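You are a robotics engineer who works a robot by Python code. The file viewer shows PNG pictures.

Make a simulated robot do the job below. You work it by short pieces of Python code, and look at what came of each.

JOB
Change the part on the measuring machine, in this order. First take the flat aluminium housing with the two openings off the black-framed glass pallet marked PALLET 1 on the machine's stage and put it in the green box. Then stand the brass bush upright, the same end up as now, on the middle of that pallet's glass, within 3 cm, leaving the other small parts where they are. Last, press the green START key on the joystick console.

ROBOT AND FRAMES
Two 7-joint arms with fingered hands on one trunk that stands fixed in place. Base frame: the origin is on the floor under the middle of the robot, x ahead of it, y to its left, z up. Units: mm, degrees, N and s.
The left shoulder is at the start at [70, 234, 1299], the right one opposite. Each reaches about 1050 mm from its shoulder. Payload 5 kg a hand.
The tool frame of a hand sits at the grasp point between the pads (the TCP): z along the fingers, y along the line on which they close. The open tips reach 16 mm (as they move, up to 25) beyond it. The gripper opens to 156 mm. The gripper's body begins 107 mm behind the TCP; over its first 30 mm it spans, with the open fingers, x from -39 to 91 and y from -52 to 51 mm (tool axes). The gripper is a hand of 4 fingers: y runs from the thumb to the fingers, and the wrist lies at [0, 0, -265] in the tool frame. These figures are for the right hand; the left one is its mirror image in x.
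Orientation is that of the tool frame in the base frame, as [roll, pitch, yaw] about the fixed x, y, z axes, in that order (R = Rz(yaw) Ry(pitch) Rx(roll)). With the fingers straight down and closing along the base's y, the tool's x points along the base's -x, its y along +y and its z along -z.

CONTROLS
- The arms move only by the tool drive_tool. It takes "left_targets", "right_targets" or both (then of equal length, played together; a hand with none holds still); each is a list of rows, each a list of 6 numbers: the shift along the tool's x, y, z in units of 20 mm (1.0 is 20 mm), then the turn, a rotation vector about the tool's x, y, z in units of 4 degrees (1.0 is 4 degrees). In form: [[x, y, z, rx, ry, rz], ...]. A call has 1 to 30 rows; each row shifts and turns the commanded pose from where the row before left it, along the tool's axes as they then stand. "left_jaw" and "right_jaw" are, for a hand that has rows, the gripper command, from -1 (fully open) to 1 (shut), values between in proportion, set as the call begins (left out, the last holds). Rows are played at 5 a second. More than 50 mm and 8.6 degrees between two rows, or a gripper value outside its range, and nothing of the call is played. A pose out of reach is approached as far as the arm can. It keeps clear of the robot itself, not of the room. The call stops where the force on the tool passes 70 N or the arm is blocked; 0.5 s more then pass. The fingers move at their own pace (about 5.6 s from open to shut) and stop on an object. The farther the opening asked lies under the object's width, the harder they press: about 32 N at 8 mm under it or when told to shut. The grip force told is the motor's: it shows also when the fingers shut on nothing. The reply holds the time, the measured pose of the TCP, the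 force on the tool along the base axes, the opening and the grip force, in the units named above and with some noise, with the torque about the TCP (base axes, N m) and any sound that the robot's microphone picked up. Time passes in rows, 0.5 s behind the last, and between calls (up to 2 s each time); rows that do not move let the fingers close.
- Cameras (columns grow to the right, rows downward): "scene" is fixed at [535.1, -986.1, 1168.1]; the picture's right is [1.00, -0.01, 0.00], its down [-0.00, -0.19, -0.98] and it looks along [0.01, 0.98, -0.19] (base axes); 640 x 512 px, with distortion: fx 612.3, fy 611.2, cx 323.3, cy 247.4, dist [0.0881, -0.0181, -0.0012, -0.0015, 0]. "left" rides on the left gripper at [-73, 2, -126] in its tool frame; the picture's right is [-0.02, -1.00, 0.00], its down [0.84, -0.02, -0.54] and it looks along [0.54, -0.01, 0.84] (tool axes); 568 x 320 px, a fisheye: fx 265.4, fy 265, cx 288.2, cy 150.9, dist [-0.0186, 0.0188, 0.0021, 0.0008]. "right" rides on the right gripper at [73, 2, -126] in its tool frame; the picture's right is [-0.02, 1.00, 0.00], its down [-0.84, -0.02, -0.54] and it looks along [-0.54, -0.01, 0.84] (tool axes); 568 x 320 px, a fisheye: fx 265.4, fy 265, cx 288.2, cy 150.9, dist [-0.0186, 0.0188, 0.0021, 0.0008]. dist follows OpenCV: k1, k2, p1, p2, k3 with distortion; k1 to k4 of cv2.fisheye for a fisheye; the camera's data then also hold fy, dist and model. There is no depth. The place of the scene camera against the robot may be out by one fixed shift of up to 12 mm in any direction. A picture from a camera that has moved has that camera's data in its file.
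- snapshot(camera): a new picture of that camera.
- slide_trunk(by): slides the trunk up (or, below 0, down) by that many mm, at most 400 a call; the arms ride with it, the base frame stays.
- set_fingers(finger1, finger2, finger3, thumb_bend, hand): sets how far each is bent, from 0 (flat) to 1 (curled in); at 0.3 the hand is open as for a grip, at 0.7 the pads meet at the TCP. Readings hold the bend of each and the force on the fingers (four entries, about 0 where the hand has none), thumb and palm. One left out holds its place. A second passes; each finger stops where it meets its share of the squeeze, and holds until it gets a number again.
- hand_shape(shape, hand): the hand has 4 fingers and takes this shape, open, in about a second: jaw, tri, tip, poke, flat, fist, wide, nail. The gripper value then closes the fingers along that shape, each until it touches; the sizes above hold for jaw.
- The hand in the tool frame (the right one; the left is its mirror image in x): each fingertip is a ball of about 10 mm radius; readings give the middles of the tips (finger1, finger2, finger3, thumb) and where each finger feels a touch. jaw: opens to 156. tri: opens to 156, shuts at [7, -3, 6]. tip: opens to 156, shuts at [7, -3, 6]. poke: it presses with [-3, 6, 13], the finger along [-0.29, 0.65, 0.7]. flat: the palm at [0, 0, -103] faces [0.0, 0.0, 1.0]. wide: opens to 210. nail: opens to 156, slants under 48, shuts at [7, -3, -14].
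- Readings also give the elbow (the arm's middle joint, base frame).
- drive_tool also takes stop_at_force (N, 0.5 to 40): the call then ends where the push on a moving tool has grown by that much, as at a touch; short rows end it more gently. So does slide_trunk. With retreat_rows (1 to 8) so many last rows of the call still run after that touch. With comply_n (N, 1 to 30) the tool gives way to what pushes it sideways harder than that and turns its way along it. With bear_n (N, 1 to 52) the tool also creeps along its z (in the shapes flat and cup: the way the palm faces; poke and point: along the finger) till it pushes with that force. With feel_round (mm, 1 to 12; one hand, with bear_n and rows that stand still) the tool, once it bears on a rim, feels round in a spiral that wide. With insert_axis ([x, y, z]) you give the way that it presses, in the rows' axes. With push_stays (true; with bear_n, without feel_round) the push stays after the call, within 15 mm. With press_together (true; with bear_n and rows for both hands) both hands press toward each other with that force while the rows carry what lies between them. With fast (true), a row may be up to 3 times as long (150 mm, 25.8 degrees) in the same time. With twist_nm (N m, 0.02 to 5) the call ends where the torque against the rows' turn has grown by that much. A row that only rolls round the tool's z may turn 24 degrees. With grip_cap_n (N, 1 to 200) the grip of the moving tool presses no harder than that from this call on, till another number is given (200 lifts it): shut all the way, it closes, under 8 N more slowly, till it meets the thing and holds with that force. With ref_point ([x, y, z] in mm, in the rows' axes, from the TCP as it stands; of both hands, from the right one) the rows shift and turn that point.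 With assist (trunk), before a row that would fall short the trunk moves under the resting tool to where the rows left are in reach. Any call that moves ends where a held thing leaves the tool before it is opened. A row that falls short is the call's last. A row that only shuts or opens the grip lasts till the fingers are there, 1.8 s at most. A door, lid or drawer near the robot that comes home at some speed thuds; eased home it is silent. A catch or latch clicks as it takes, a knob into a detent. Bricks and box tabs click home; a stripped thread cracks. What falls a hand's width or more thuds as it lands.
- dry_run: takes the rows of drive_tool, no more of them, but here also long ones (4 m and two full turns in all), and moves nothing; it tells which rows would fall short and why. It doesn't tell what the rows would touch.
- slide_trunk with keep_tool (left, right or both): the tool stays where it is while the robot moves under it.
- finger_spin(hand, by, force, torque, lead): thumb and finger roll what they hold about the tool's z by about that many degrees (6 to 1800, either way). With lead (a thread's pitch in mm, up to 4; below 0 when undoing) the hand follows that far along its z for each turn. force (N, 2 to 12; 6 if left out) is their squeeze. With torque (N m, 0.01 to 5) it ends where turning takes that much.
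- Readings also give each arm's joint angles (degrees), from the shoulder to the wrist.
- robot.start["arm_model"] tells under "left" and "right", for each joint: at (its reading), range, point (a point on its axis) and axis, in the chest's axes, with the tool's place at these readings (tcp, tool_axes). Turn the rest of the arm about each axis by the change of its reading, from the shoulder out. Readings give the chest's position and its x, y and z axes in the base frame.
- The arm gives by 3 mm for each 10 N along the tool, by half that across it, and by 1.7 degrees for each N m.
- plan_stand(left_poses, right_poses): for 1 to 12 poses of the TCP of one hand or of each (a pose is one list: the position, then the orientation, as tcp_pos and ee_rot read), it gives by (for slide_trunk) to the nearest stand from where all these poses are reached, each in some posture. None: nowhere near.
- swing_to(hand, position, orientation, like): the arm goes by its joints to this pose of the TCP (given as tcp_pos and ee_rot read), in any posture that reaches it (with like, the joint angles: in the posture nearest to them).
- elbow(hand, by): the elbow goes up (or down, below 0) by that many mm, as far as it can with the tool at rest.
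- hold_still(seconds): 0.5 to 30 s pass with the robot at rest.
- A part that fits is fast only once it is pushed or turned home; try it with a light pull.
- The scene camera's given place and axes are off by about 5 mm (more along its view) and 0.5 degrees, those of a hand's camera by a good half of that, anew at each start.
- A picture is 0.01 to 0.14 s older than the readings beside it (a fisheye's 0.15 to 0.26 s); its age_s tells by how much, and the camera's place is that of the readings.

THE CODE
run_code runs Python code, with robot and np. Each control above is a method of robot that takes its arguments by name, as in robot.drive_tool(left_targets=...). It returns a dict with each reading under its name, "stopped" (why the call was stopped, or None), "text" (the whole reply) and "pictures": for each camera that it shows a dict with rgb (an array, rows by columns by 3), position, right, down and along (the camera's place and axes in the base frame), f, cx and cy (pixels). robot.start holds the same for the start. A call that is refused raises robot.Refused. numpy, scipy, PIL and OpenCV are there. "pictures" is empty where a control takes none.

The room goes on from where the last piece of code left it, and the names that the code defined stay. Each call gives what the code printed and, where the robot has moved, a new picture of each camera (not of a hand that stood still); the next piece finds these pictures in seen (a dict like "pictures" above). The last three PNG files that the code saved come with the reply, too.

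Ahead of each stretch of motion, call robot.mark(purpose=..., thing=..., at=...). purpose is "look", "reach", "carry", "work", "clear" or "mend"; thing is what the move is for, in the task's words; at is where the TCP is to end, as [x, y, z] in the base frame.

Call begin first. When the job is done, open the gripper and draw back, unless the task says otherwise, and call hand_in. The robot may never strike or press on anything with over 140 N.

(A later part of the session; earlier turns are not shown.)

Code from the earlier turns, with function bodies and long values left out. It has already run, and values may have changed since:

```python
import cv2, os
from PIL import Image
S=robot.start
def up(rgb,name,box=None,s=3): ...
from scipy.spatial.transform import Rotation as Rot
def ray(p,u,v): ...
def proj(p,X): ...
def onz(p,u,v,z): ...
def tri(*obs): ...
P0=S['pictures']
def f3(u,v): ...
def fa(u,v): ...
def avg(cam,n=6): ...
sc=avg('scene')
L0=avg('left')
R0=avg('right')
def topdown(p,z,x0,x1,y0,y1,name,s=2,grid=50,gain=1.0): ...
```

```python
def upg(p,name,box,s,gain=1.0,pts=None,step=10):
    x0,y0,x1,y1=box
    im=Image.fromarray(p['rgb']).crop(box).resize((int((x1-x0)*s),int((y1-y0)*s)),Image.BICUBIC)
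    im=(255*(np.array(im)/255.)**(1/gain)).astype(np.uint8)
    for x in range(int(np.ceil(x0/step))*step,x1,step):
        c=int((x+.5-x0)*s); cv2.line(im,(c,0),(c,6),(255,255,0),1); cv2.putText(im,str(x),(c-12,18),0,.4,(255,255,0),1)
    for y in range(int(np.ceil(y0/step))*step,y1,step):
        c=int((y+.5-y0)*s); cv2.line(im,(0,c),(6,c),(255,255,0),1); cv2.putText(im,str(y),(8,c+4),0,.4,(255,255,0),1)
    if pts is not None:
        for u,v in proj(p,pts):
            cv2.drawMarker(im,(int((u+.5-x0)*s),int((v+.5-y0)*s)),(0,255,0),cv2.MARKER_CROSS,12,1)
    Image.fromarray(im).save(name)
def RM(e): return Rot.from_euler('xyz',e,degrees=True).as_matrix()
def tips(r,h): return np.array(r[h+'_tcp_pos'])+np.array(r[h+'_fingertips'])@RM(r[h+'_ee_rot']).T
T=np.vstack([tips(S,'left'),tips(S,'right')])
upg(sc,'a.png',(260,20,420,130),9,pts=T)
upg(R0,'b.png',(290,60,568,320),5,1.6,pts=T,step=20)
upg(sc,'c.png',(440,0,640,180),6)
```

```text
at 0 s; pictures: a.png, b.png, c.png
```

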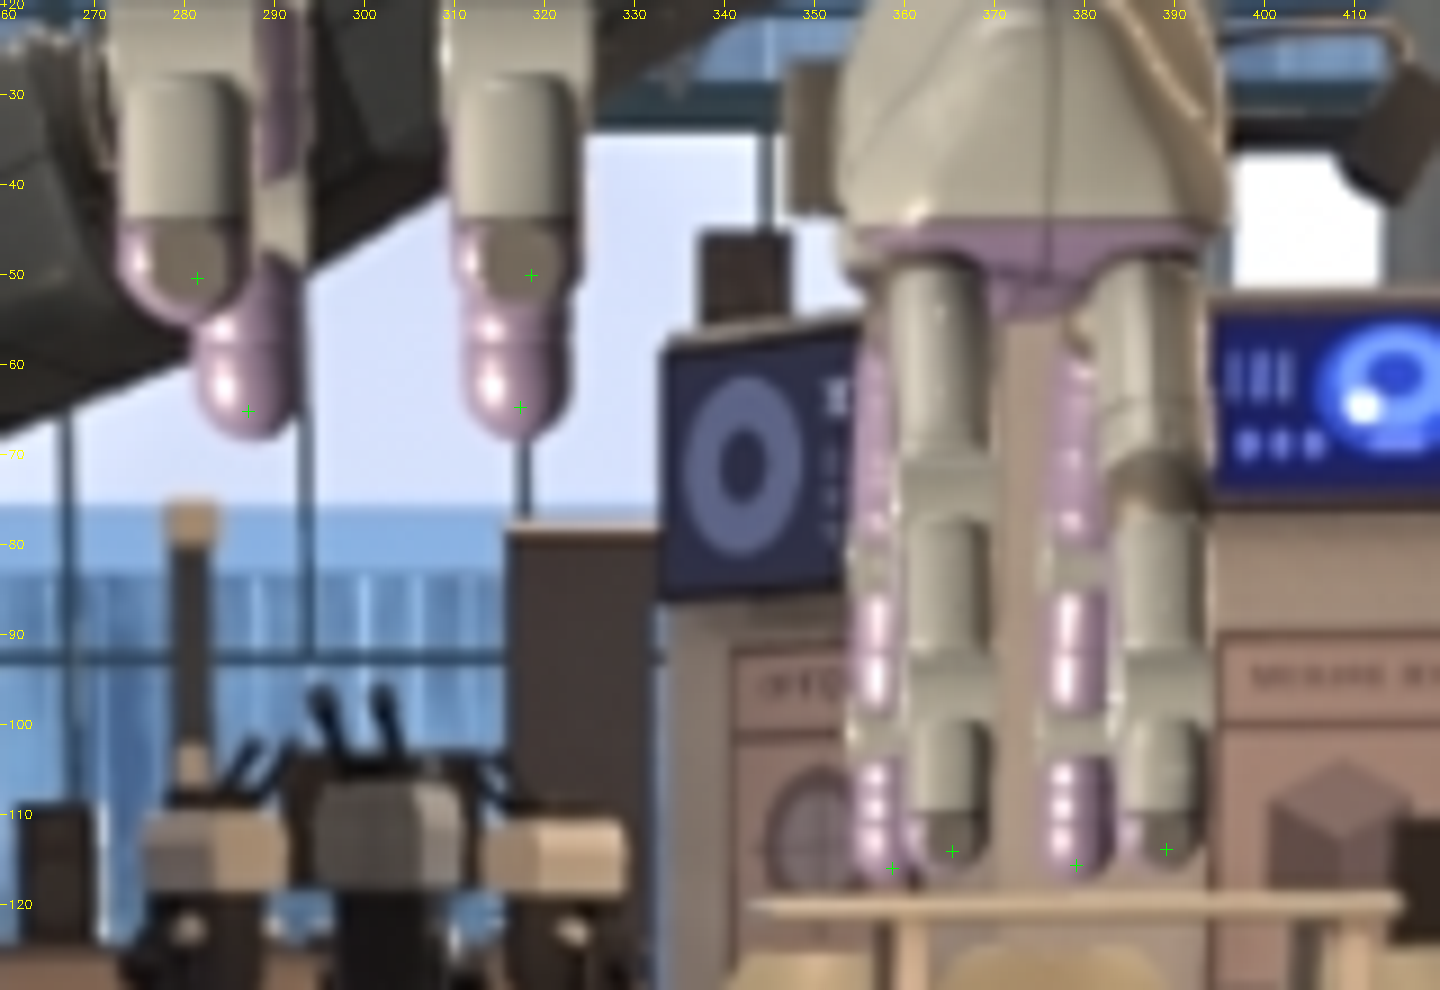

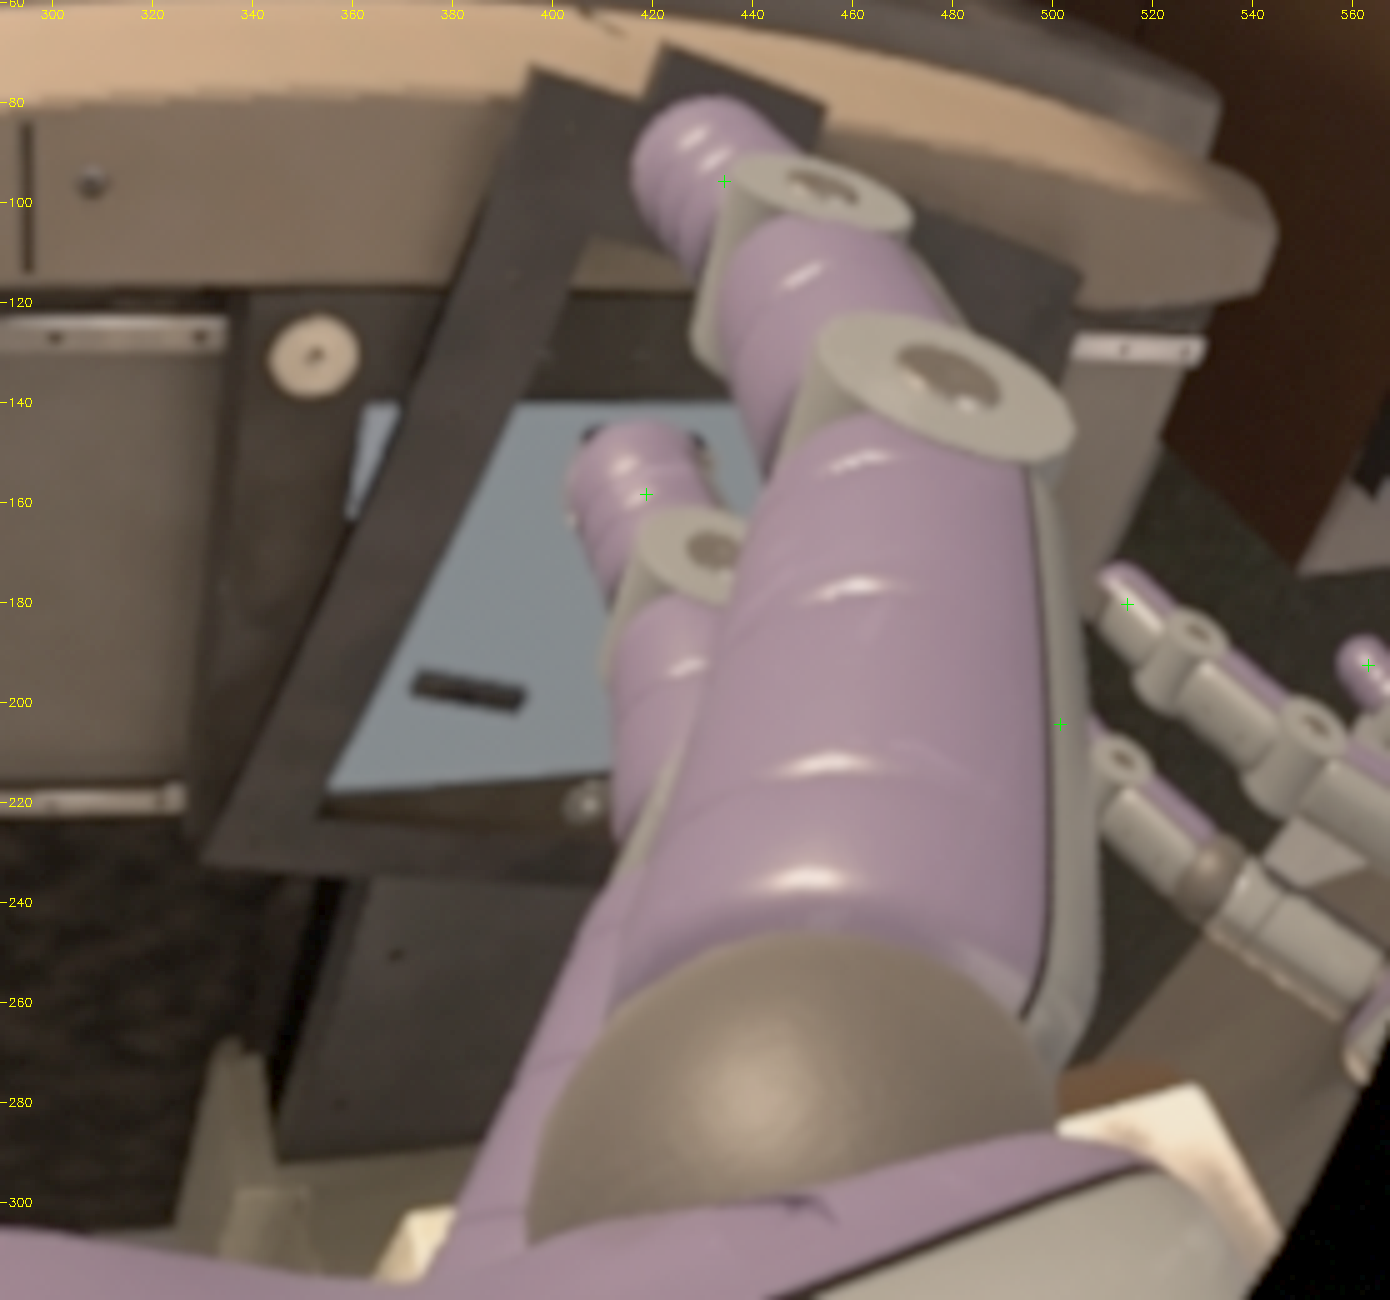

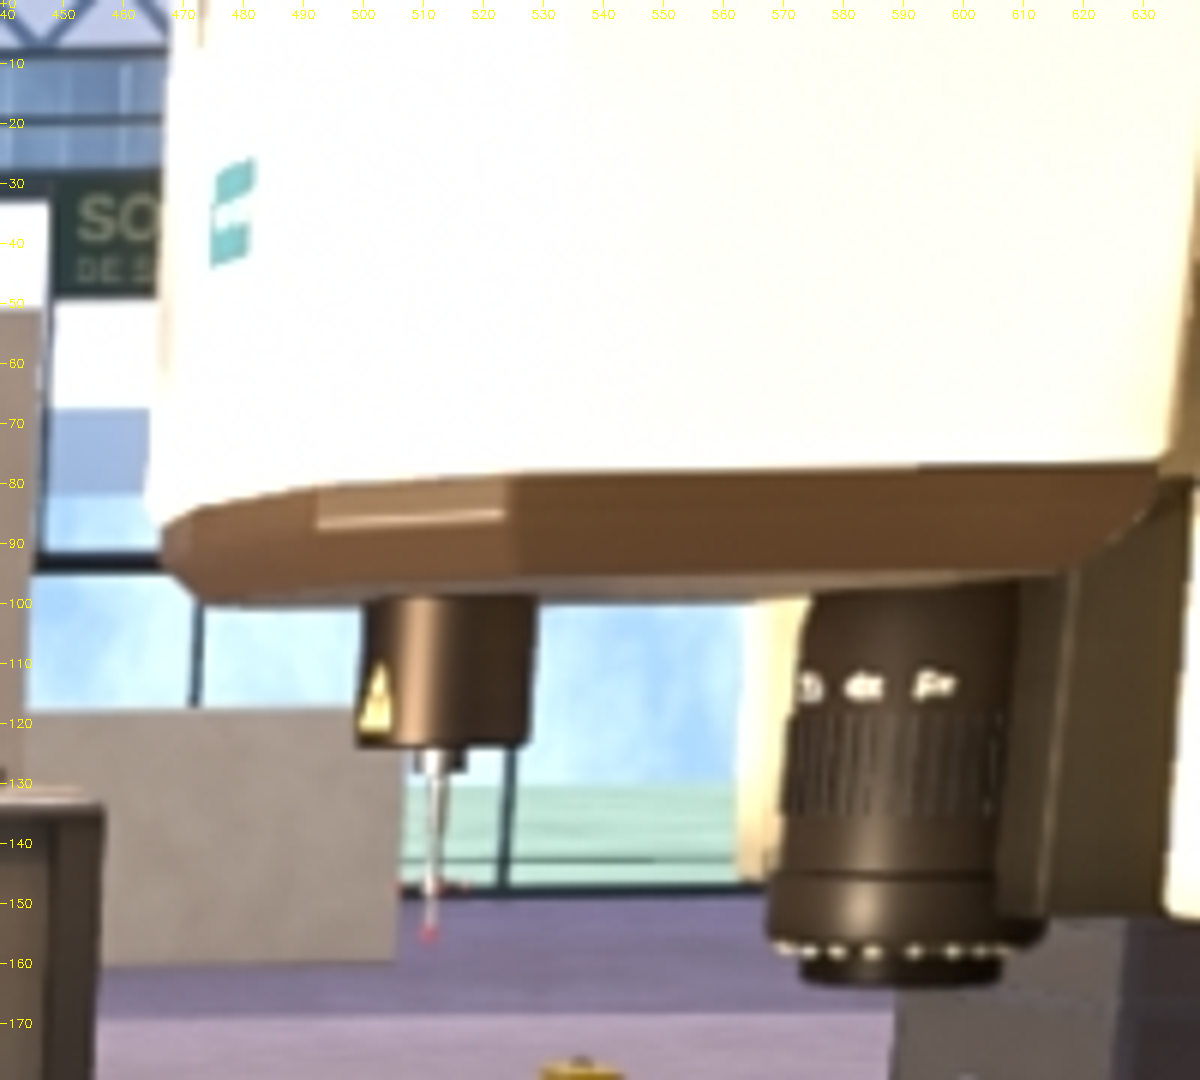

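```python
upg(L0,'a.png',(270,0,520,160),7,1.5)
upg(R0,'b.png',(280,0,460,140),8,1.6)
upg(sc,'c.png',(315,205,445,275),12,1.3)
```

```text
at 0 s; pictures: a.png, b.png, c.png
```

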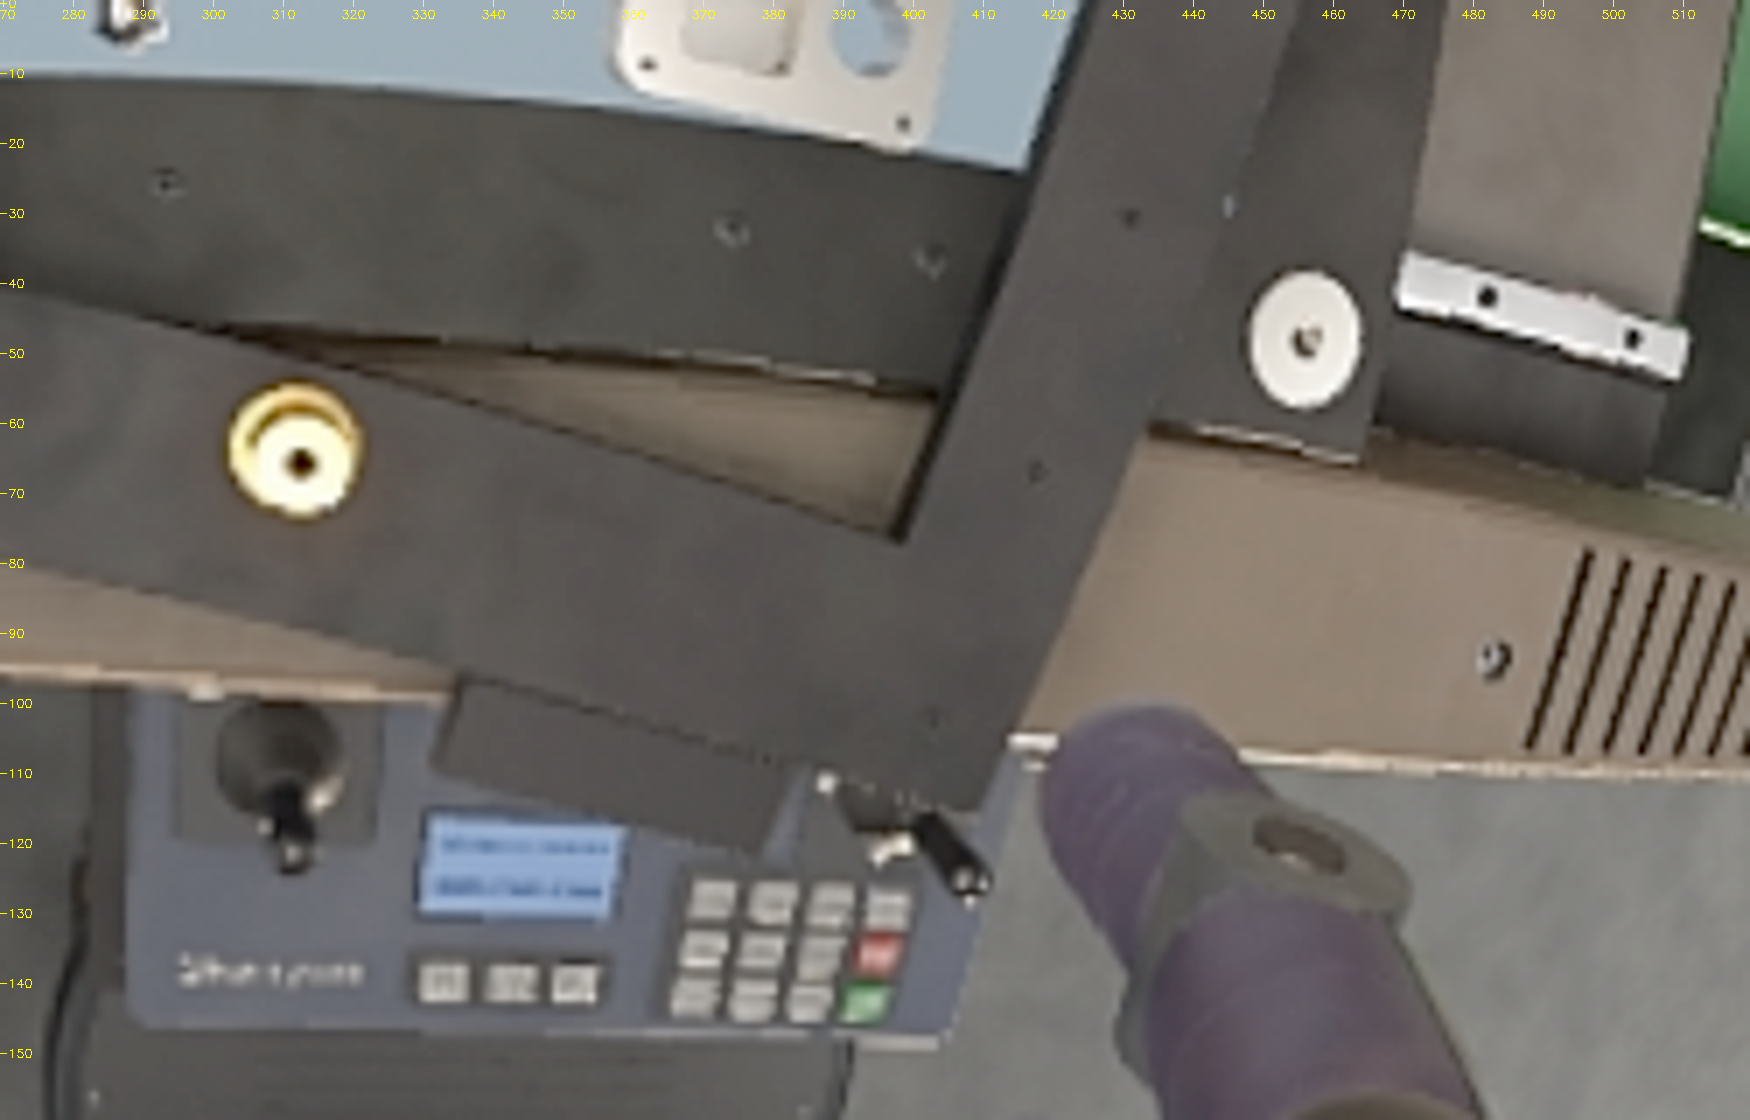

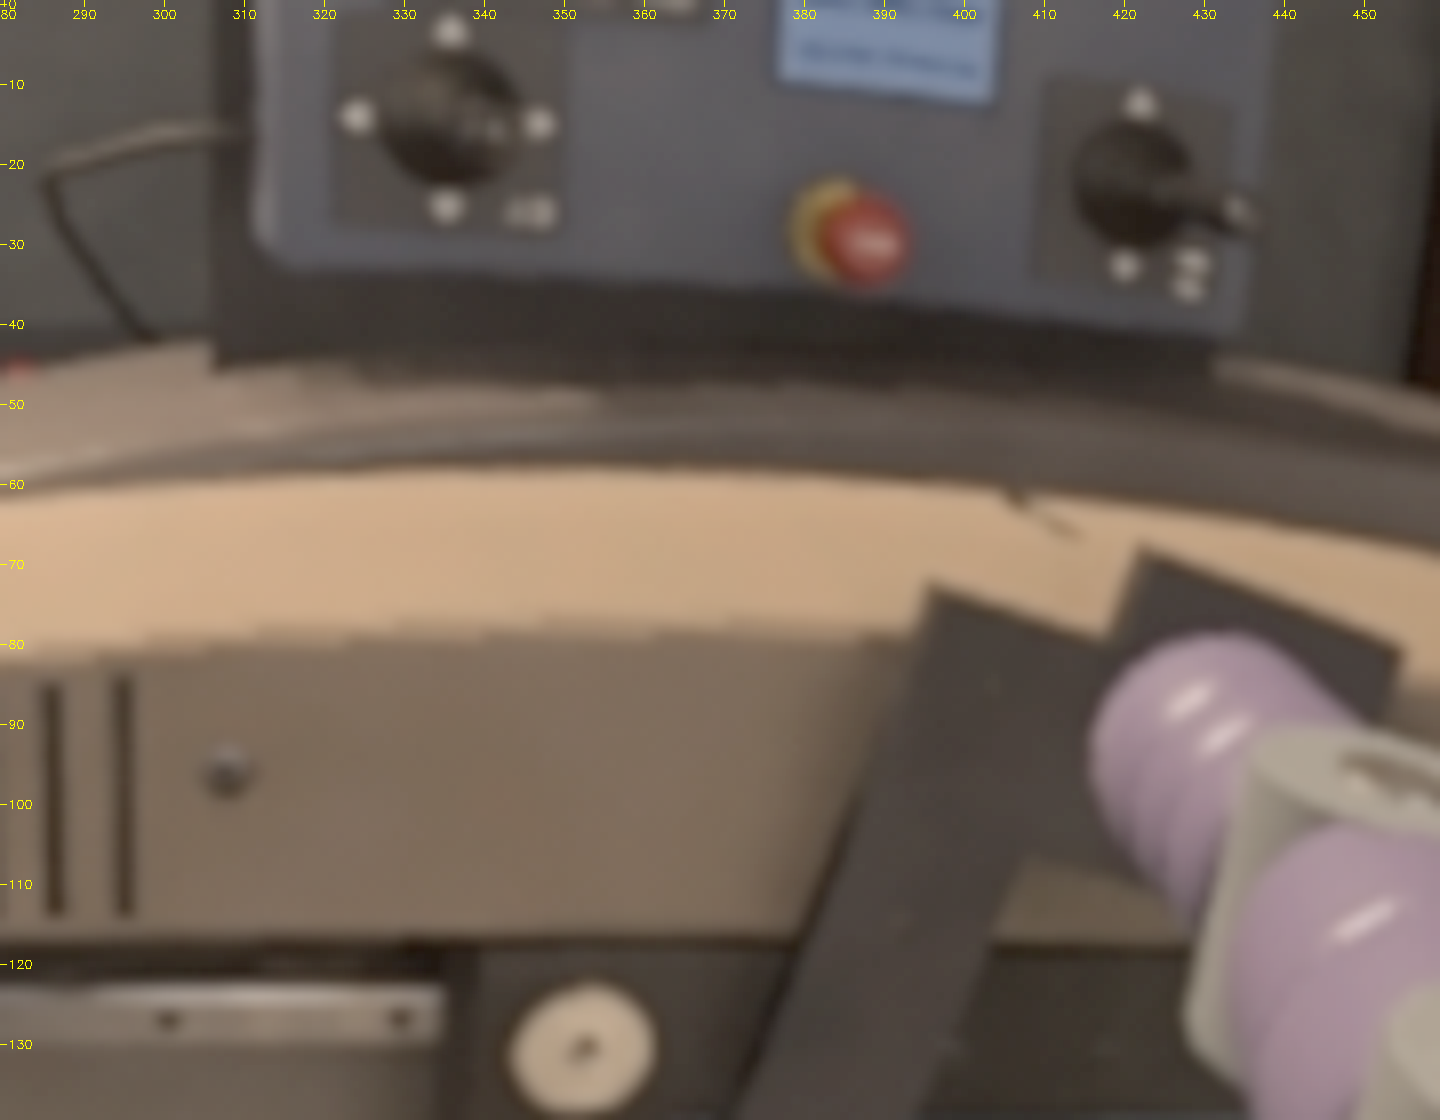

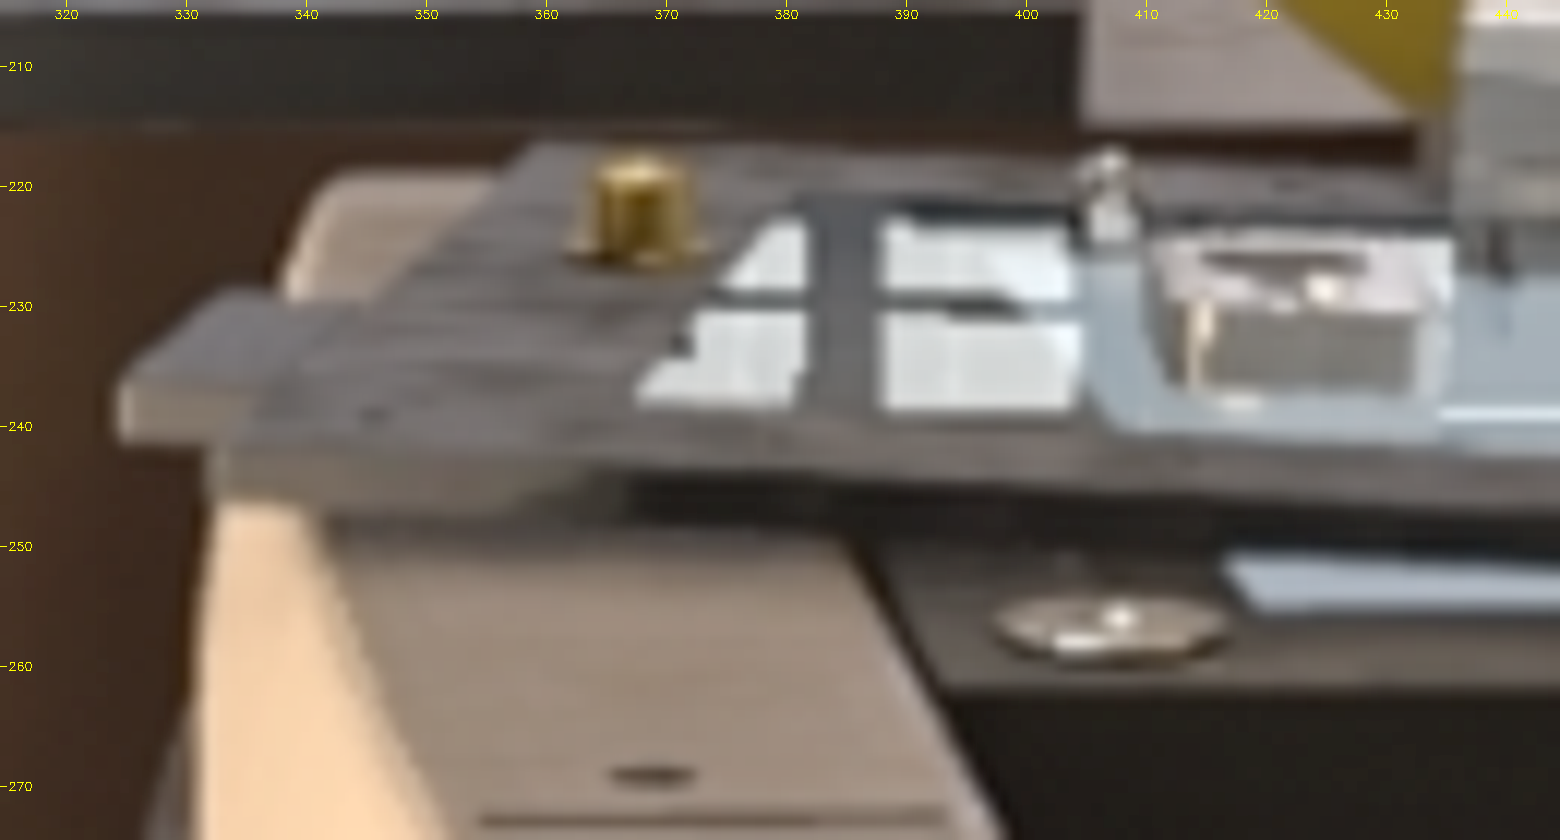

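```python
from scipy.optimize import least_squares
def px(box,s): return lambda u,v:(box[0]+u/s-.5,box[1]+v/s-.5)
l=px((270,0),7); r=px((280,0),8); s_=px((315,205),12); s2=px((200,280),8); r2=px((290,60),5); s3=px((0,0),2.5)
PIC={'sc':('scene',sc),'L0':('left',L0),'R0':('right',R0)}
OBS={
'washer':{'L0':l(1306,340),'R0':r(583,1048),'sc':s_(1112,621)},
'screw':{'L0':l(1493,659),'R0':r(228,772),'sc':s_(652,775)},
'pFR':{'L0':l(978,813),'R0':r(928,580),'sc':s_(208,447)},
'pFL':{'L0':f3(632,203),'R0':r2(1083,272),'sc':s_(537,143)},
'tabR':{'L0':l(757,856),'R0':r(1141,543),'sc':s_(120,380)},
'tabL':{'L0':l(432,770),'R0':r(1404,651),'sc':s_(228,288)},
'rail1':{'L0':l(1487,296),'R0':r(401,1019)},
'rail2':{'L0':l(1633,338),'R0':r(168,1020)},
'dispR':{'L0':l(625,827),'R0':r(777,81),'sc':s2(619,541)},
'dispL':{'L0':l(428,815),'R0':r(994,105),'sc':s2(637,438)},
'arrF':{'L0':l(892,850),'R0':r(451,31),'sc':s2(552,707)},
'arrL':{'L0':l(826,782),'R0':r(540,123)},
'joyL':{'L0':l(293,853),'R0':r(1238,212),'sc':s2(726,100)},
'joyR':{'L0':l(970,882),'R0':r(487,128),'sc':s2(680,386)},
'green':{'L0':l(866,1002),'sc':s2(266,706)},
'red':{'L0':l(877,953),'sc':s2(364,705)},
'estop':{'R0':r(865,240),'sc':s2(815,405)},
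'bush':{'L0':l(301,462),'sc':s_(640,168)},
'pBR':{'R0':r2(200,863),'sc':fa(1444,476)},
'slot1a':{'L0':l(1530,748),'R0':r(123,680),'sc':s_(480,821)},
'slot1b':{'L0':l(1590,549),'R0':r(124,916),'sc':s_(945,816)},
'gFR':{'L0':l(903,545),'R0':r(1026,857)},
'boxFR':{'R0':f3(586,415),'sc':s3(1257,997)},
'boxFL':{'L0':l(1745,239)},
}
OBS.pop('boxFL')
TL,TR=tips(S,'left'),tips(S,'right')
print(proj(sc,TL),proj(sc,TR))
KNOWN=[('sc',TR[0],(287.0,62.5)),('sc',TR[1],(317.0,62.3)),('sc',TR[2],(317.2,47.8)),('sc',TR[3],(280.3,48.2))]
for t in TL:
    u=proj(sc,t)[0]
    c=min([(358.0,113.3),(379.0,113.2),(364.8,111.2),(388.7,111.0)],key=lambda q:abs(q[0]-u[0])); KNOWN.append(('sc',t,c))
def corr(p,d):
    A=np.stack([p['right'],p['down'],p['along']],1)
    q=dict(p); q['position']=p['position']+A@d[:3]
    B=A@Rot.from_rotvec(np.radians(d[3:])).as_matrix()
    q['right'],q['down'],q['along']=B.T
    return q
CAL={c:np.zeros(6) for c in ('scene','left','right')}
SAMEZ=[['pFR','pFL','pBR','gFR'],['slot1a','slot1b']]
def BA(show=True):
    global PT,CP
    names=list(OBS); pk=list(PIC); cams=list(CAL)
    X0=[tri(*[(PIC[k][1],*uv) for k,uv in OBS[n].items()])[0] for n in names]
    def un(x):
        cal={c:x[6*i:6*i+6] for i,c in enumerate(cams)}
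        e={k:x[18+6*i:24+6*i] for i,k in enumerate(pk)}
        pts=dict(zip(names,x[18+6*len(pk):].reshape(-1,3)))
        return cal,e,pts,{k:corr(PIC[k][1],cal[PIC[k][0]]+e[k]) for k in pk}
    def res(x):
        cal,e,pts,cp=un(x); o=[]
        for k in pk:
            ns=[n for n in names if k in OBS[n]]
            if ns: o+=list(((proj(cp[k],[pts[n] for n in ns])-np.array([OBS[n][k] for n in ns]))/0.5).ravel())
        for k,X,uv in KNOWN: o+=list((proj(cp[k],X)[0]-uv)/0.8)
        o+=list(cal['scene']/[7,7,9,.4,.4,.4])
        for c in ('left','right'): o+=list(cal[c]/[2,2,3,.25,.25,.25])
        for k in pk: o+=list(e[k]/[.4,.4,.4,.05,.05,.05])
        for g in SAMEZ: 
            z=np.array([pts[n][2] for n in g]); o+=list((z-z.mean())/.5)
        return np.array(o)
    sol=least_squares(res,np.concatenate([np.zeros(18+6*len(pk)),np.ravel(X0)]),loss='soft_l1',f_scale=2)
    cal,e,PT,CP=un(sol.x); CAL.update(cal)
    if show:
        for c in cal: print(c,cal[c].round(2))
        for n in names: print(n,PT[n].round(1),{k:round(float(np.linalg.norm(proj(CP[k],PT[n])[0]-uv)),1) for k,uv in OBS[n].items()})
BA()
```

```text
[[379.15622543 115.64437253]
 [358.67411597 115.9869235 ]
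 [365.29905783 114.10887821]
 [389.1124566  113.92696098]] [[287.09389898  65.26940691]
 [317.28445679  64.7675814 ]
 [318.59891987  50.10724233]
 [281.3930118   50.41842173]]
scene [  5.77   1.89 -11.25  -0.29  -0.19  -0.43]
left [ 3.03 -2.61 -1.83  0.13  0.06  0.07]
right [ 3.94  2.43 -1.03 -0.25  0.07 -0.06]
washer [688.9  -7.4 953.6] {'L0': 0.6, 'R0': 0.2, 'sc': 0.4}
screw [619.  -93.5 951.8] {'L0': 0.5, 'R0': 0.4, 'sc': 0.2}
pFR [567.   59.1 964.1] {'L0': 0.9, 'R0': 0.5, 'sc': 0.5}
pFL [634.9 363.5 964.5] {'L0': 0.2, 'R0': 0.6, 'sc': 0.1}
tabR [554.1 111.8 963.8] {'L0': 0.4, 'R0': 0.7, 'sc': 0.6}
tabL [572.6 189.1 966. ] {'L0': 0.2, 'R0': 0.4, 'sc': 0.1}
rail1 [706.7 -52.8 956.3] {'L0': 1.8, 'R0': 12.4}
rail2 [ 705.8 -108.4  949.6] {'L0': 2.7, 'R0': 10.5}
dispR [466.6  81.1 761.1] {'L0': 0.7, 'R0': 0.4, 'sc': 0.3}
dispL [466.7 150.8 761.4] {'L0': 0.3, 'R0': 0.5, 'sc': 0.2}
arrF [459.8 -18.9 761.6] {'L0': 1.0, 'R0': 0.7, 'sc': 0.3}
arrL [485.8   9.8 760.6] {'L0': 0.0, 'R0': 0.0}
joyL [485.7 202.1 832.3] {'L0': 0.3, 'R0': 0.6, 'sc': 0.4}
joyR [485.4 -18.  831.8] {'L0': 0.6, 'R0': 1.1, 'sc': 0.8}
green [399.9 -24.  764. ] {'L0': 0.1, 'sc': 0.0}
red [420.5 -23.6 763.9] {'L0': 0.1, 'sc': 0.0}
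estop [511.6 103.3 786. ] {'R0': 0.0, 'sc': 0.0}
bush [641.9 222.5 981.4] {'L0': 0.1, 'sc': 0.2}
pBR [974.  -32.3 964.1] {'R0': 0.4, 'sc': 0.8}
slot1a [ 596.3 -116.8  952. ] {'L0': 0.4, 'R0': 0.5, 'sc': 0.3}
slot1b [ 653.4 -116.9  952.2] {'L0': 0.6, 'R0': 0.5, 'sc': 0.2}
gFR [630.5  92.8 964.7] {'L0': 0.5, 'R0': 0.8}
boxFR [ 748.7 -354.7  866.7] {'R0': 0.1, 'sc': 0.1}
at 0 s; pictures: none, as the robot has not moved
```

```python
OBS['rail1']={'L0':l(1487,296),'R0':r(168,1020)}
OBS['rail2']={'L0':l(1633,338),'R0':f3(820,383)}
BA()
cs,cl,cr=CP['sc'],CP['L0'],CP['R0']
zb=PT['boxFR'][2]
for n,uv in dict(FL=(1175,874),BL=(1465,872),FR=(1257,997)).items(): print('box',n,onz(cs,*s3(*uv),zb).round())
for n,uv in dict(FR=(586,415),BR=(622,567),a=(778,410),b=(788,567)).items(): print('box R',n,onz(cr,*f3(*uv),zb).round())
def ony(p,u,v,y):
    o,d=ray(p,u,v); return o+d*(y-o[1])/d[1]
print('box bottom',ony(cs,*s3(1265,1120),-355).round(), 'inner far floor',ony(cs,*s3(1455,968),-150).round())
for y in (0,60,120,180):
    print(y,'head front',ony(cs,464,85,y).round(),'probe',ony(cs,511,156,y).round(),'lens',ony(cs,589,164,y).round())
for uv in (r2(1195,1085),r2(1280,1238),r2(1058,1125),r2(410,1212)):
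    print([onz(cr,*uv,z).round() for z in (1120,1235,1300)])
print('housing', [onz(cs,*s_(*uv),972).round() for uv in ((1185,305),(1445,310),(1150,236))], [onz(cl,*l(*uv),972).round() for uv in ((648,63),(903,123),(870,35))])
print(ony(cs,*s_(1300,308),97).round(),ony(cs,*s_(1300,392),97).round())
```

```text
scene [ 5.12  0.82 -9.31 -0.32 -0.16 -0.38]
left [ 2.5  -1.59 -4.48  0.18  0.07  0.1 ]
right [ 2.99  1.88  0.21 -0.24  0.2  -0.  ]
washer [688.7  -8.1 954.2] {'L0': 0.1, 'R0': 0.2, 'sc': 0.2}
screw [618.7 -94.  952.6] {'L0': 0.1, 'R0': 0.1, 'sc': 0.1}
pFR [566.7  58.5 964.5] {'L0': 0.9, 'R0': 0.4, 'sc': 0.6}
pFL [635.  364.6 964.6] {'L0': 0.1, 'R0': 0.3, 'sc': 0.2}
tabR [553.9 111.4 964.3] {'L0': 0.4, 'R0': 0.7, 'sc': 0.6}
tabL [572.4 189.  966.2] {'L0': 0.3, 'R0': 0.5, 'sc': 0.2}
rail1 [ 706.9 -104.9  902.4] {'L0': 0.2, 'R0': 0.2}
rail2 [ 706.5 -162.4  904. ] {'L0': 0.2, 'R0': 0.2}
dispR [466.6  81.1 762. ] {'L0': 0.6, 'R0': 0.3, 'sc': 0.3}
dispL [466.7 150.9 762.2] {'L0': 0.3, 'R0': 0.4, 'sc': 0.2}
arrF [459.8 -18.9 762.7] {'L0': 1.2, 'R0': 0.8, 'sc': 0.3}
arrL [485.8   9.8 761.8] {'L0': 0.1, 'R0': 0.1}
joyL [485.6 202.2 832.8] {'L0': 0.3, 'R0': 0.7, 'sc': 0.5}
joyR [485.3 -18.2 832.8] {'L0': 0.5, 'R0': 1.1, 'sc': 0.8}
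green [400.  -24.3 765.2] {'L0': 0.1, 'sc': 0.0}
red [420.5 -23.9 765.1] {'L0': 0.1, 'sc': 0.0}
estop [511.5 103.3 786.8] {'R0': 0.0, 'sc': 0.0}
bush [642.  222.7 981.5] {'L0': 0.1, 'sc': 0.1}
pBR [973.  -32.3 964.2] {'R0': 0.3, 'sc': 0.7}
slot1a [ 596.  -117.2  952.9] {'L0': 0.1, 'R0': 0.3, 'sc': 0.4}
slot1b [ 653.  -117.3  953.1] {'L0': 0.1, 'R0': 0.1, 'sc': 0.1}
gFR [630.4  92.2 964.9] {'L0': 0.5, 'R0': 0.7}
boxFR [ 748.  -353.4  867.1] {'R0': 0.1, 'sc': 0.0}
box FL [ 749. -202.  867.]
box BL [ 907. -195.  867.]
box FR [ 748. -353.  867.]
box R FR [ 748. -353.  867.]
box R BR [ 907. -355.  867.]
box R a [ 748. -198.  867.]
box R b [ 907. -203.  867.]
box bottom [ 754. -355.  809.] inner far floor [ 927. -150.  791.]
0 head front [ 769.    0. 1227.] probe [ 850.    0. 1118.] lens [ 974.    0. 1104.]
60 head front [ 783.   60. 1230.] probe [ 869.   60. 1114.] lens [1000.   60. 1101.]
120 head front [ 797.  120. 1234.] probe [ 888.  120. 1111.] lens [1026.  120. 1097.]
180 head front [ 810.  180. 1237.] probe [ 906.  180. 1108.] lens [1053.  180. 1093.]
[array([1217.,  775., 1120.]), array([ 888.,  390., 1235.]), array([ 702.,  172., 1300.])]
[array([2089., 1798., 1120.]), array([1388.,  976., 1235.]), array([ 991.,  511., 1300.])]
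[array([1195.,  598., 1120.]), array([ 876.,  289., 1235.]), array([ 695.,  114., 1300.])]
[array([1090.,   74., 1120.]), array([ 815.,  -12., 1235.]), array([ 660.,  -60., 1300.])]
housing [array([722., 144., 972.]), array([762., 140., 972.]), array([726., 211., 972.])] [array([723., 161., 972.]), array([719., 108., 972.]), array([735., 117., 972.])]
[732.  97. 980.] [732.  97. 967.]
at 0 s; pictures: none, as the robot has not moved
```

```python
from scipy.spatial.transform import Slerp
def ori(h,az,lean):
    # az: horizontal direction in which the fingers point away (deg from +x); camera on the near side
    R0_=np.diag([-1.,1,-1]) if h=='right' else np.diag([1.,-1,-1])
    return Rot.from_euler('z',az,degrees=True).as_matrix()@Rot.from_euler('y',-lean,degrees=True).as_matrix()@R0_
CMD={h:(np.array(S[h+'_tcp_pos'],float),RM(S[h+'_ee_rot'])) for h in ('left','right')}
def to_rows(start,poses):
    p,R=start; rows=[]
    for q,Q in poses:
        rows.append([float(v) for v in np.r_[R.T@(q-p)/20,np.degrees(Rot.from_matrix(R.T@Q).as_rotvec())/4]]); p,R=q,Q
    return rows
def path(start,pts,R1=None,n=None,step=30,ang=6.5,ease=True,rot_span=(0,1),rnd=40):
    p0,R0_=start; R1=R0_ if R1 is None else R1
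    W=[p0]+[np.array(p,float) for p in pts]; C=[W[0]]
    for a,b,c in zip(W,W[1:],W[2:]):
        d1=min(rnd,np.linalg.norm(a-b)/2); d2=min(rnd,np.linalg.norm(c-b)/2)
        A=b+(a-b)/np.linalg.norm(a-b)*d1; B=b+(c-b)/np.linalg.norm(c-b)*d2
        C+=[(1-t)**2*A+2*t*(1-t)*b+t*t*B for t in np.linspace(0,1,12)]
    C=np.array(C+[W[-1]]); s=np.r_[0,np.cumsum(np.linalg.norm(np.diff(C,axis=0),axis=1)+1e-9)]
    rv=Rot.from_matrix(R0_.T@R1).as_rotvec(); A=np.degrees(np.linalg.norm(rv))/(rot_span[1]-rot_span[0])
    if n is None: n=int(max(2,np.ceil(max(s[-1]/step,A/ang))+(2 if ease else 0)))
    w=np.ones(n)
    if ease and n>=4: w[[0,-1]]=.35; w[[1,-2]]=.75
    ts=np.cumsum(w)/w.sum()
    return [(np.array([np.interp(t*s[-1],s,C[:,i]) for i in range(3)]),R0_@Rot.from_rotvec(rv*np.clip((t-rot_span[0])/(rot_span[1]-rot_span[0]),0,1)).as_matrix()) for t in ts]
def brief(o,hs=('left','right')):
    print('t',o['time_s'],'stopped',o['stopped'],'chest',o.get('chest position'))
    for h in hs:
        print(h,{k[len(h)+1:]:v for k,v in o.items() if k.startswith(h+'_')})
    ex={k:v for k,v in o.items() if not k.startswith(('left_','right_','chest','trunk')) and k not in ('text','pictures','time_s','stopped')}
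    if ex: print(ex)
def go(left=None,right=None,dry=False,**kw):
    global LAST
    a={}; P={'left':left,'right':right}
    for h in P:
        if P[h] is not None: a[h+'_targets']=to_rows(CMD[h],P[h])
    if dry: o=robot.dry_run(**a); print(o['text']); return o
    o=robot.drive_tool(**a,**kw); LAST=o
    for h in P:
        if P[h] is not None:
            CMD[h]=P[h][-1] if (not o['stopped'] and 'bear_n' not in kw) else (np.array(o[h+'_tcp_pos'],float),RM(o[h+'_ee_rot']))
    brief(o,[h for h in P if P[h] is not None]); return o
def eul(R): return Rot.from_matrix(R).as_euler('xyz',degrees=True).round(1).tolist()
print(robot.plan_stand(right_poses=[[740,136,982]+eul(ori('right',-4,18)),[828,-277,830]+eul(ori('right',-4,18)),[828,-277,1030]+eul(ori('right',-4,18))],left_poses=[[642,223,982]+eul(ori('left',-20,20)),[802,166,982]+eul(ori('left',-20,20))])['text'])
robot.mark(purpose='reach',thing='flat aluminium housing',at=[705,138,1085])
o=robot.hand_shape(shape='tip',hand='right'); brief(o,['right'])
```

```text
by: -100.0
t 0.9 stopped None chest [0.1, -1.1, 1299.6]
right {'tcp_pos': [517.6, -131.5, 1262.1], 'ee_rot': [-180.0, 0.0, -180.0], 'wrist_force': [0.2, 0.1, 0.1], 'torque': [0.01, -0.02, 0.0], 'finger_gap': 155.8, 'grasp_force': 0.0, 'shape': 'tip', 'bend': [0.3, 0.3, 0.3, 0.3], 'finger forces': [0.0, 0.0, 0.0, 0.1, 0.1, 0.1], 'fingertips': [[22.9, 87.3, 6.7], [-21.4, 86.6, 5.9], [-22.3, -87.1, 5.6], [21.9, -87.6, 6.2]], 'joint angles': [95.3, 47.4, -63.0, 117.7, 109.0, -115.2, -14.6], 'elbow': [326.7, -470.6, 1337.7]}
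at 1 s; pictures: scene
```

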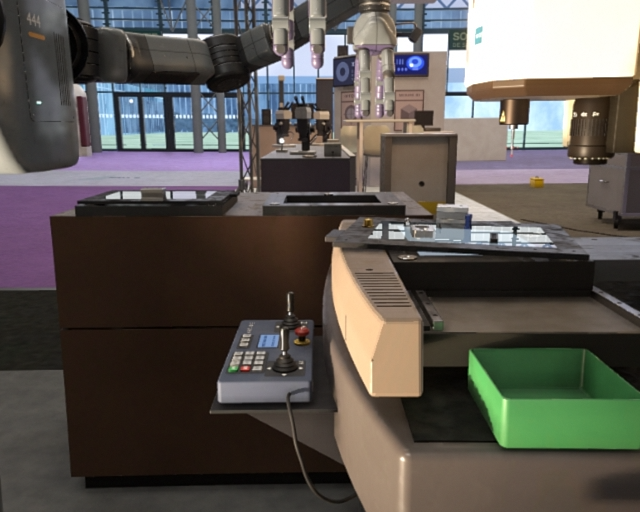

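```python
Rh=ori('right',-4,18); Rl=ori('left',-25,20)
for nm,h,p,R in [('housing','right',[740,136,982],Rh),('box','right',[828,-277,830],Rh),('boxup','right',[828,-277,1030],Rh),('bush','left',[642,223,982],Rl),('mid','left',[802,166,982],Rl),('wait','left',[600,370,1100],Rl)]:
    print(nm,robot.plan_stand(**{h+'_poses':[p+eul(R)]})['text'])
AM=S['arm_model']
def fk(h,q,chest):
    m=AM[h]; R=np.eye(3); t=np.zeros(3); pts=[]
    for i in range(7):
        a=np.array(m['axis'][i]); c=np.array(m['point'][i]); pts.append(R@c+t)
        Q=Rot.from_rotvec(a/np.linalg.norm(a)*np.radians(q[i]-m['at'][i])).as_matrix()
        t=t+R@(c-Q@c); R=R@Q
    return R@np.array(m['tcp'])+t+chest, R@np.array(m['tool_axes']).T, np.array(pts)+chest
def ik(h,p,R,q0,chest):
    lo,hi=np.array(AM[h]['range']).T
    q0=np.clip(q0,lo+.01,hi-.01)
    def f(q):
        a,B,_=fk(h,q,chest); return np.r_[a-p,5*np.degrees(Rot.from_matrix(R.T@B).as_rotvec()),.02*(q-q0)]
    s=least_squares(f,q0,bounds=(lo,hi)); return s.x,np.linalg.norm(s.fun[:6])
for dz in (0,-100):
    ch=np.array([0.1,-1.1,1299.6+dz])
    for h,tg,R in (('right',[[705,138,1085],[740,136,982],[730,100,1050],[820,-277,1000],[828,-277,830]],Rh),('left',[[600,390,1100],[642,223,982],[802,166,982]],Rl)):
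        q=np.array(S[h+'_joint angles']); st=(CMD[h][0]+[0,0,dz],CMD[h][1])
        for t in tg:
            ps=path(st,[t],R); em=0
            for p,Q in ps: q,e=ik(h,p,Q,q,ch); em=max(e,em)
            st=ps[-1]; P=fk(h,q,ch)[2]
            print(dz,h,t,len(ps),q.round(),round(em,1),'elbow',P[3].round(),'wrist',P[5].round())
```

```text
housing by: -100.0
box by: -200.0
boxup by: 0.0
bush by: 0.0
mid by: 0.0
wait by: 0.0
0 right [705, 138, 1085] 15 [ 89.   6. -87.  81.  71. -89. -11.] 0.0 elbow [ 423. -239. 1296.] wrist [ 623.  144. 1337.]
0 right [740, 136, 982] 6 [ 83.   3. -93.  72.  66. -80. -14.] 0.0 elbow [ 419. -220. 1253.] wrist [ 658.  142. 1234.]
0 right [730, 100, 1050] 5 [ 87.  10. -89.  81.  69. -86. -14.] 0.0 elbow [ 421. -264. 1281.] wrist [ 648.  106. 1302.]
0 right [820, -277, 1000] 16 [ 83.  44. -88.  82.  73. -73. -46.] 0.0 elbow [ 345. -454. 1266.] wrist [ 738. -271. 1252.]
0 right [828, -277, 830] 8 [ 71.  36. -93.  69.  68. -58. -46.] 0.0 elbow [ 356. -417. 1202.] wrist [ 746. -271. 1082.]
0 left [600, 390, 1100] 26 [ 68.  86. -62. 103. -87.  77.  81.] 0.0 elbow [ 126.  581. 1294.] wrist [ 518.  428. 1349.]
0 left [642, 223, 982] 9 [  65.   64.  -68.  102. -104.   71.  101.] 0.0 elbow [ 237.  536. 1235.] wrist [ 560.  261. 1231.]
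0 left [802, 166, 982] 8 [  72.   38.  -69.   67. -107.   73.   91.] 0.0 elbow [ 356.  423. 1219.] wrist [ 720.  204. 1231.]
-100 right [705, 138, 1085] 14 [ 97.   4. -82.  78.  77. -96. -14.] 0.0 elbow [ 420. -229. 1244.] wrist [ 623.  144. 1337.]
-100 right [740, 136, 982] 6 [ 90.   3. -88.  73.  72. -87. -16.] 0.0 elbow [ 423. -221. 1200.] wrist [ 658.  142. 1234.]
-100 right [730, 100, 1050] 5 [ 94.   9. -84.  80.  75. -92. -16.] 0.0 elbow [ 421. -257. 1227.] wrist [ 648.  106. 1302.]
-100 right [820, -277, 1000] 16 [ 89.  43. -83.  82.  76. -82. -48.] 0.0 elbow [ 348. -452. 1197.] wrist [ 738. -271. 1252.]
-100 right [828, -277, 830] 8 [ 77.  41. -89.  77.  70. -68. -46.] 0.0 elbow [ 350. -440. 1137.] wrist [ 746. -271. 1082.]
-100 left [600, 390, 1100] 26 [ 77.  82. -57.  99. -86.  90.  82.] 0.0 elbow [ 149.  576. 1200.] wrist [ 518.  428. 1349.]
-100 left [642, 223, 982] 9 [ 72.  64. -64. 103. -99.  81. 101.] 0.0 elbow [ 245.  536. 1159.] wrist [ 560.  261. 1231.]
-100 left [802, 166, 982] 8 [  79.   38.  -67.   67. -105.   81.   92.] 0.0 elbow [ 364.  423. 1157.] wrist [ 720.  204. 1231.]
at 1 s; pictures: scene
```

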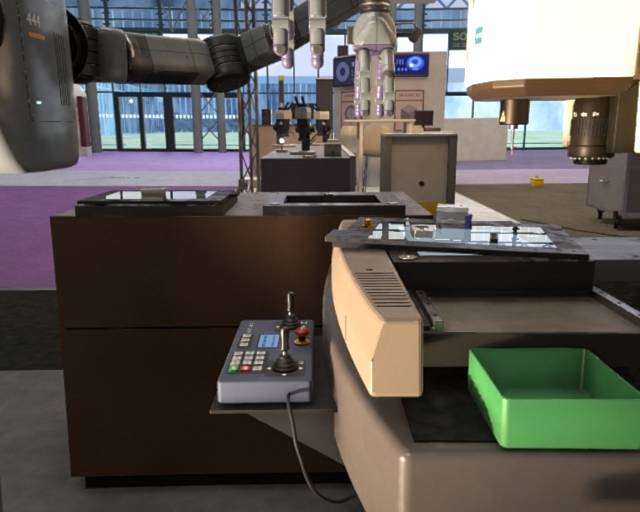

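```python
seq=[(np.array(p,float),Rh) for p in ([705,138,1085],[740,136,982],[730,100,1050],[820,-277,1000],[828,-277,830])]
go(right=seq,dry=True)
seql=[(np.array(p,float),Rl) for p in ([600,390,1100],[642,223,982],[802,166,982])]
go(left=seql,dry=True)
print(np.degrees(Rot.from_matrix(CMD['left'][1].T@Rl).as_rotvec()))
```

```text
right hand would fall short: row 2, 3 (row 2: the arm would meet the other arm; short by 79.0 mm and 0.0 degrees; another posture of the arm reaches the last pose; with assist the robot looks for a place from which the rows are in reach)
right fingertips at the last pose, as now bent (base frame): [[815.0, -189.0, 819.0], [857.0, -191.0, 832.0], [845.0, -365.0, 832.0], [803.0, -362.0, 819.0]]
every row is in reach
left fingertips at the last pose, as now bent (base frame): [[748.0, 95.0, 968.0], [786.0, 77.0, 983.0], [860.0, 237.0, 983.0], [823.0, 254.0, 968.0]]
[  26.96249006    5.97744014 -152.9118797 ]
at 1 s; pictures: scene
```

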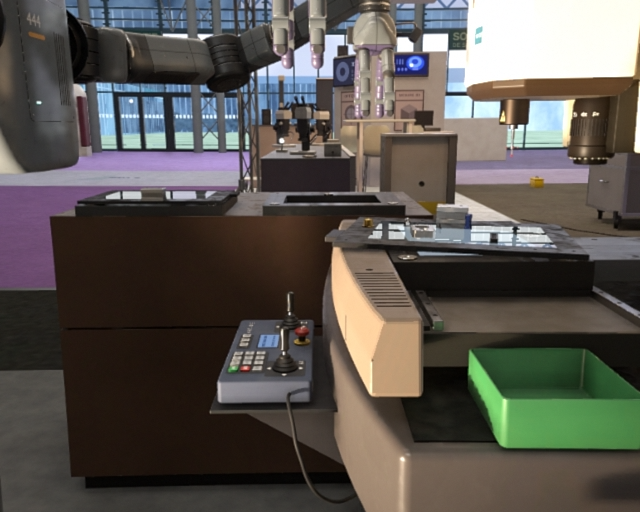

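```python
def jaw(g): return float(1-2*g/156)
pl=path(CMD['left'],[[595,370,1095]],Rl,n=22)
pr=path(CMD['right'],[[660,90,1150],[706,138,1075]],Rh,n=22,rnd=80)
print(np.abs(np.linalg.norm(np.array(to_rows(CMD['left'],pl))[:,3:],axis=1)).max()*4)
d=go(left=pl,right=pr,dry=True)
if 'short' not in d['text']:
    robot.mark(purpose='reach',thing='flat aluminium housing',at=[706,138,1075])
    o=go(left=pl,right=pr,right_jaw=jaw(96))
```

```text
7.692366619257766
every row is in reach
left fingertips at the last pose, as now bent (base frame): [[541.0, 298.0, 1081.0], [579.0, 281.0, 1096.0], [653.0, 440.0, 1096.0], [616.0, 458.0, 1081.0]]
right fingertips at the last pose, as now bent (base frame): [[693.0, 227.0, 1064.0], [735.0, 224.0, 1077.0], [723.0, 50.0, 1077.0], [681.0, 53.0, 1063.0]]
t 5.9 stopped None chest [0.2, -1.0, 1299.8]
left {'tcp_pos': [596.9, 369.8, 1094.5], 'ee_rot': [-179.9, -20.1, -25.0], 'wrist_force': [0.2, 0.1, -0.3], 'torque': [0.01, 0.01, -0.03], 'finger_gap': 156.2, 'grasp_force': 0.0, 'shape': 'jaw', 'bend': [0.3, 0.3, 0.3, 0.3], 'finger forces': [0.0, 0.0, 0.0, 0.1, 0.0, 0.0], 'fingertips': [[-21.8, 86.9, 6.2], [21.5, 88.0, 6.8], [21.6, -87.5, 6.3], [-22.1, -88.3, 6.1]], 'joint angles': [74.6, 85.3, -68.5, 105.2, -87.8, 76.3, 84.5], 'elbow': [129.3, 581.0, 1296.4]}
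right {'tcp_pos': [706.3, 137.6, 1074.9], 'ee_rot': [180.0, 17.9, 176.1], 'wrist_force': [0.1, 0.3, -0.3], 'torque': [0.04, 0.0, 0.0], 'finger_gap': 96.0, 'grasp_force': 0.1, 'shape': 'tip', 'bend': [0.45, 0.45, 0.46, 0.46], 'finger forces': [0.1, 0.1, 0.1, 0.0, 0.0, 0.0], 'fingertips': [[21.7, 56.9, 6.5], [-22.3, 58.2, 5.6], [-22.0, -55.9, 5.8], [22.5, -56.8, 7.0]], 'joint angles': [93.7, 6.4, -93.2, 81.8, 76.4, -84.5, -9.7], 'elbow': [422.1, -240.0, 1322.8]}
{"left joints allow a turn about the tool's z of": [250.0, -80.0], "right joints allow a turn about the tool's z of": [210.0, -160.0]}
at 6 s; pictures: scene, right, left
```

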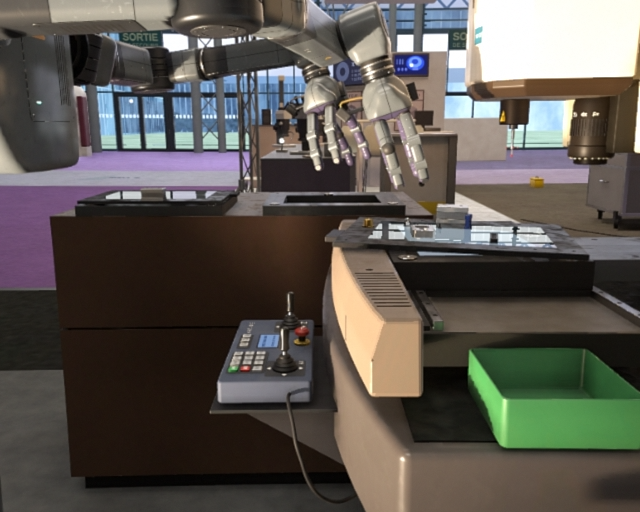

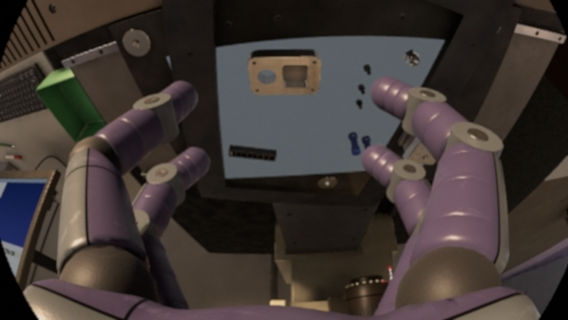

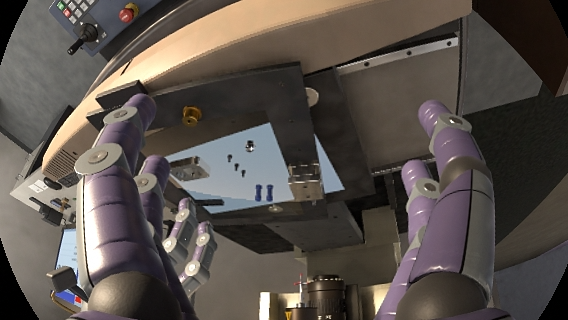

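```python
O1=o
L1=avg('left');R1=avg('right');sc1=avg('scene')
upg(R1,'a.png',(110,0,470,220),5,1.5)
upg(L1,'b.png',(60,0,360,230),6,1.4)
upg(R1,'c.png',(235,35,335,110),14,1.3,step=5)
```

```text
at 6 s; pictures: a.png, b.png, c.png
```

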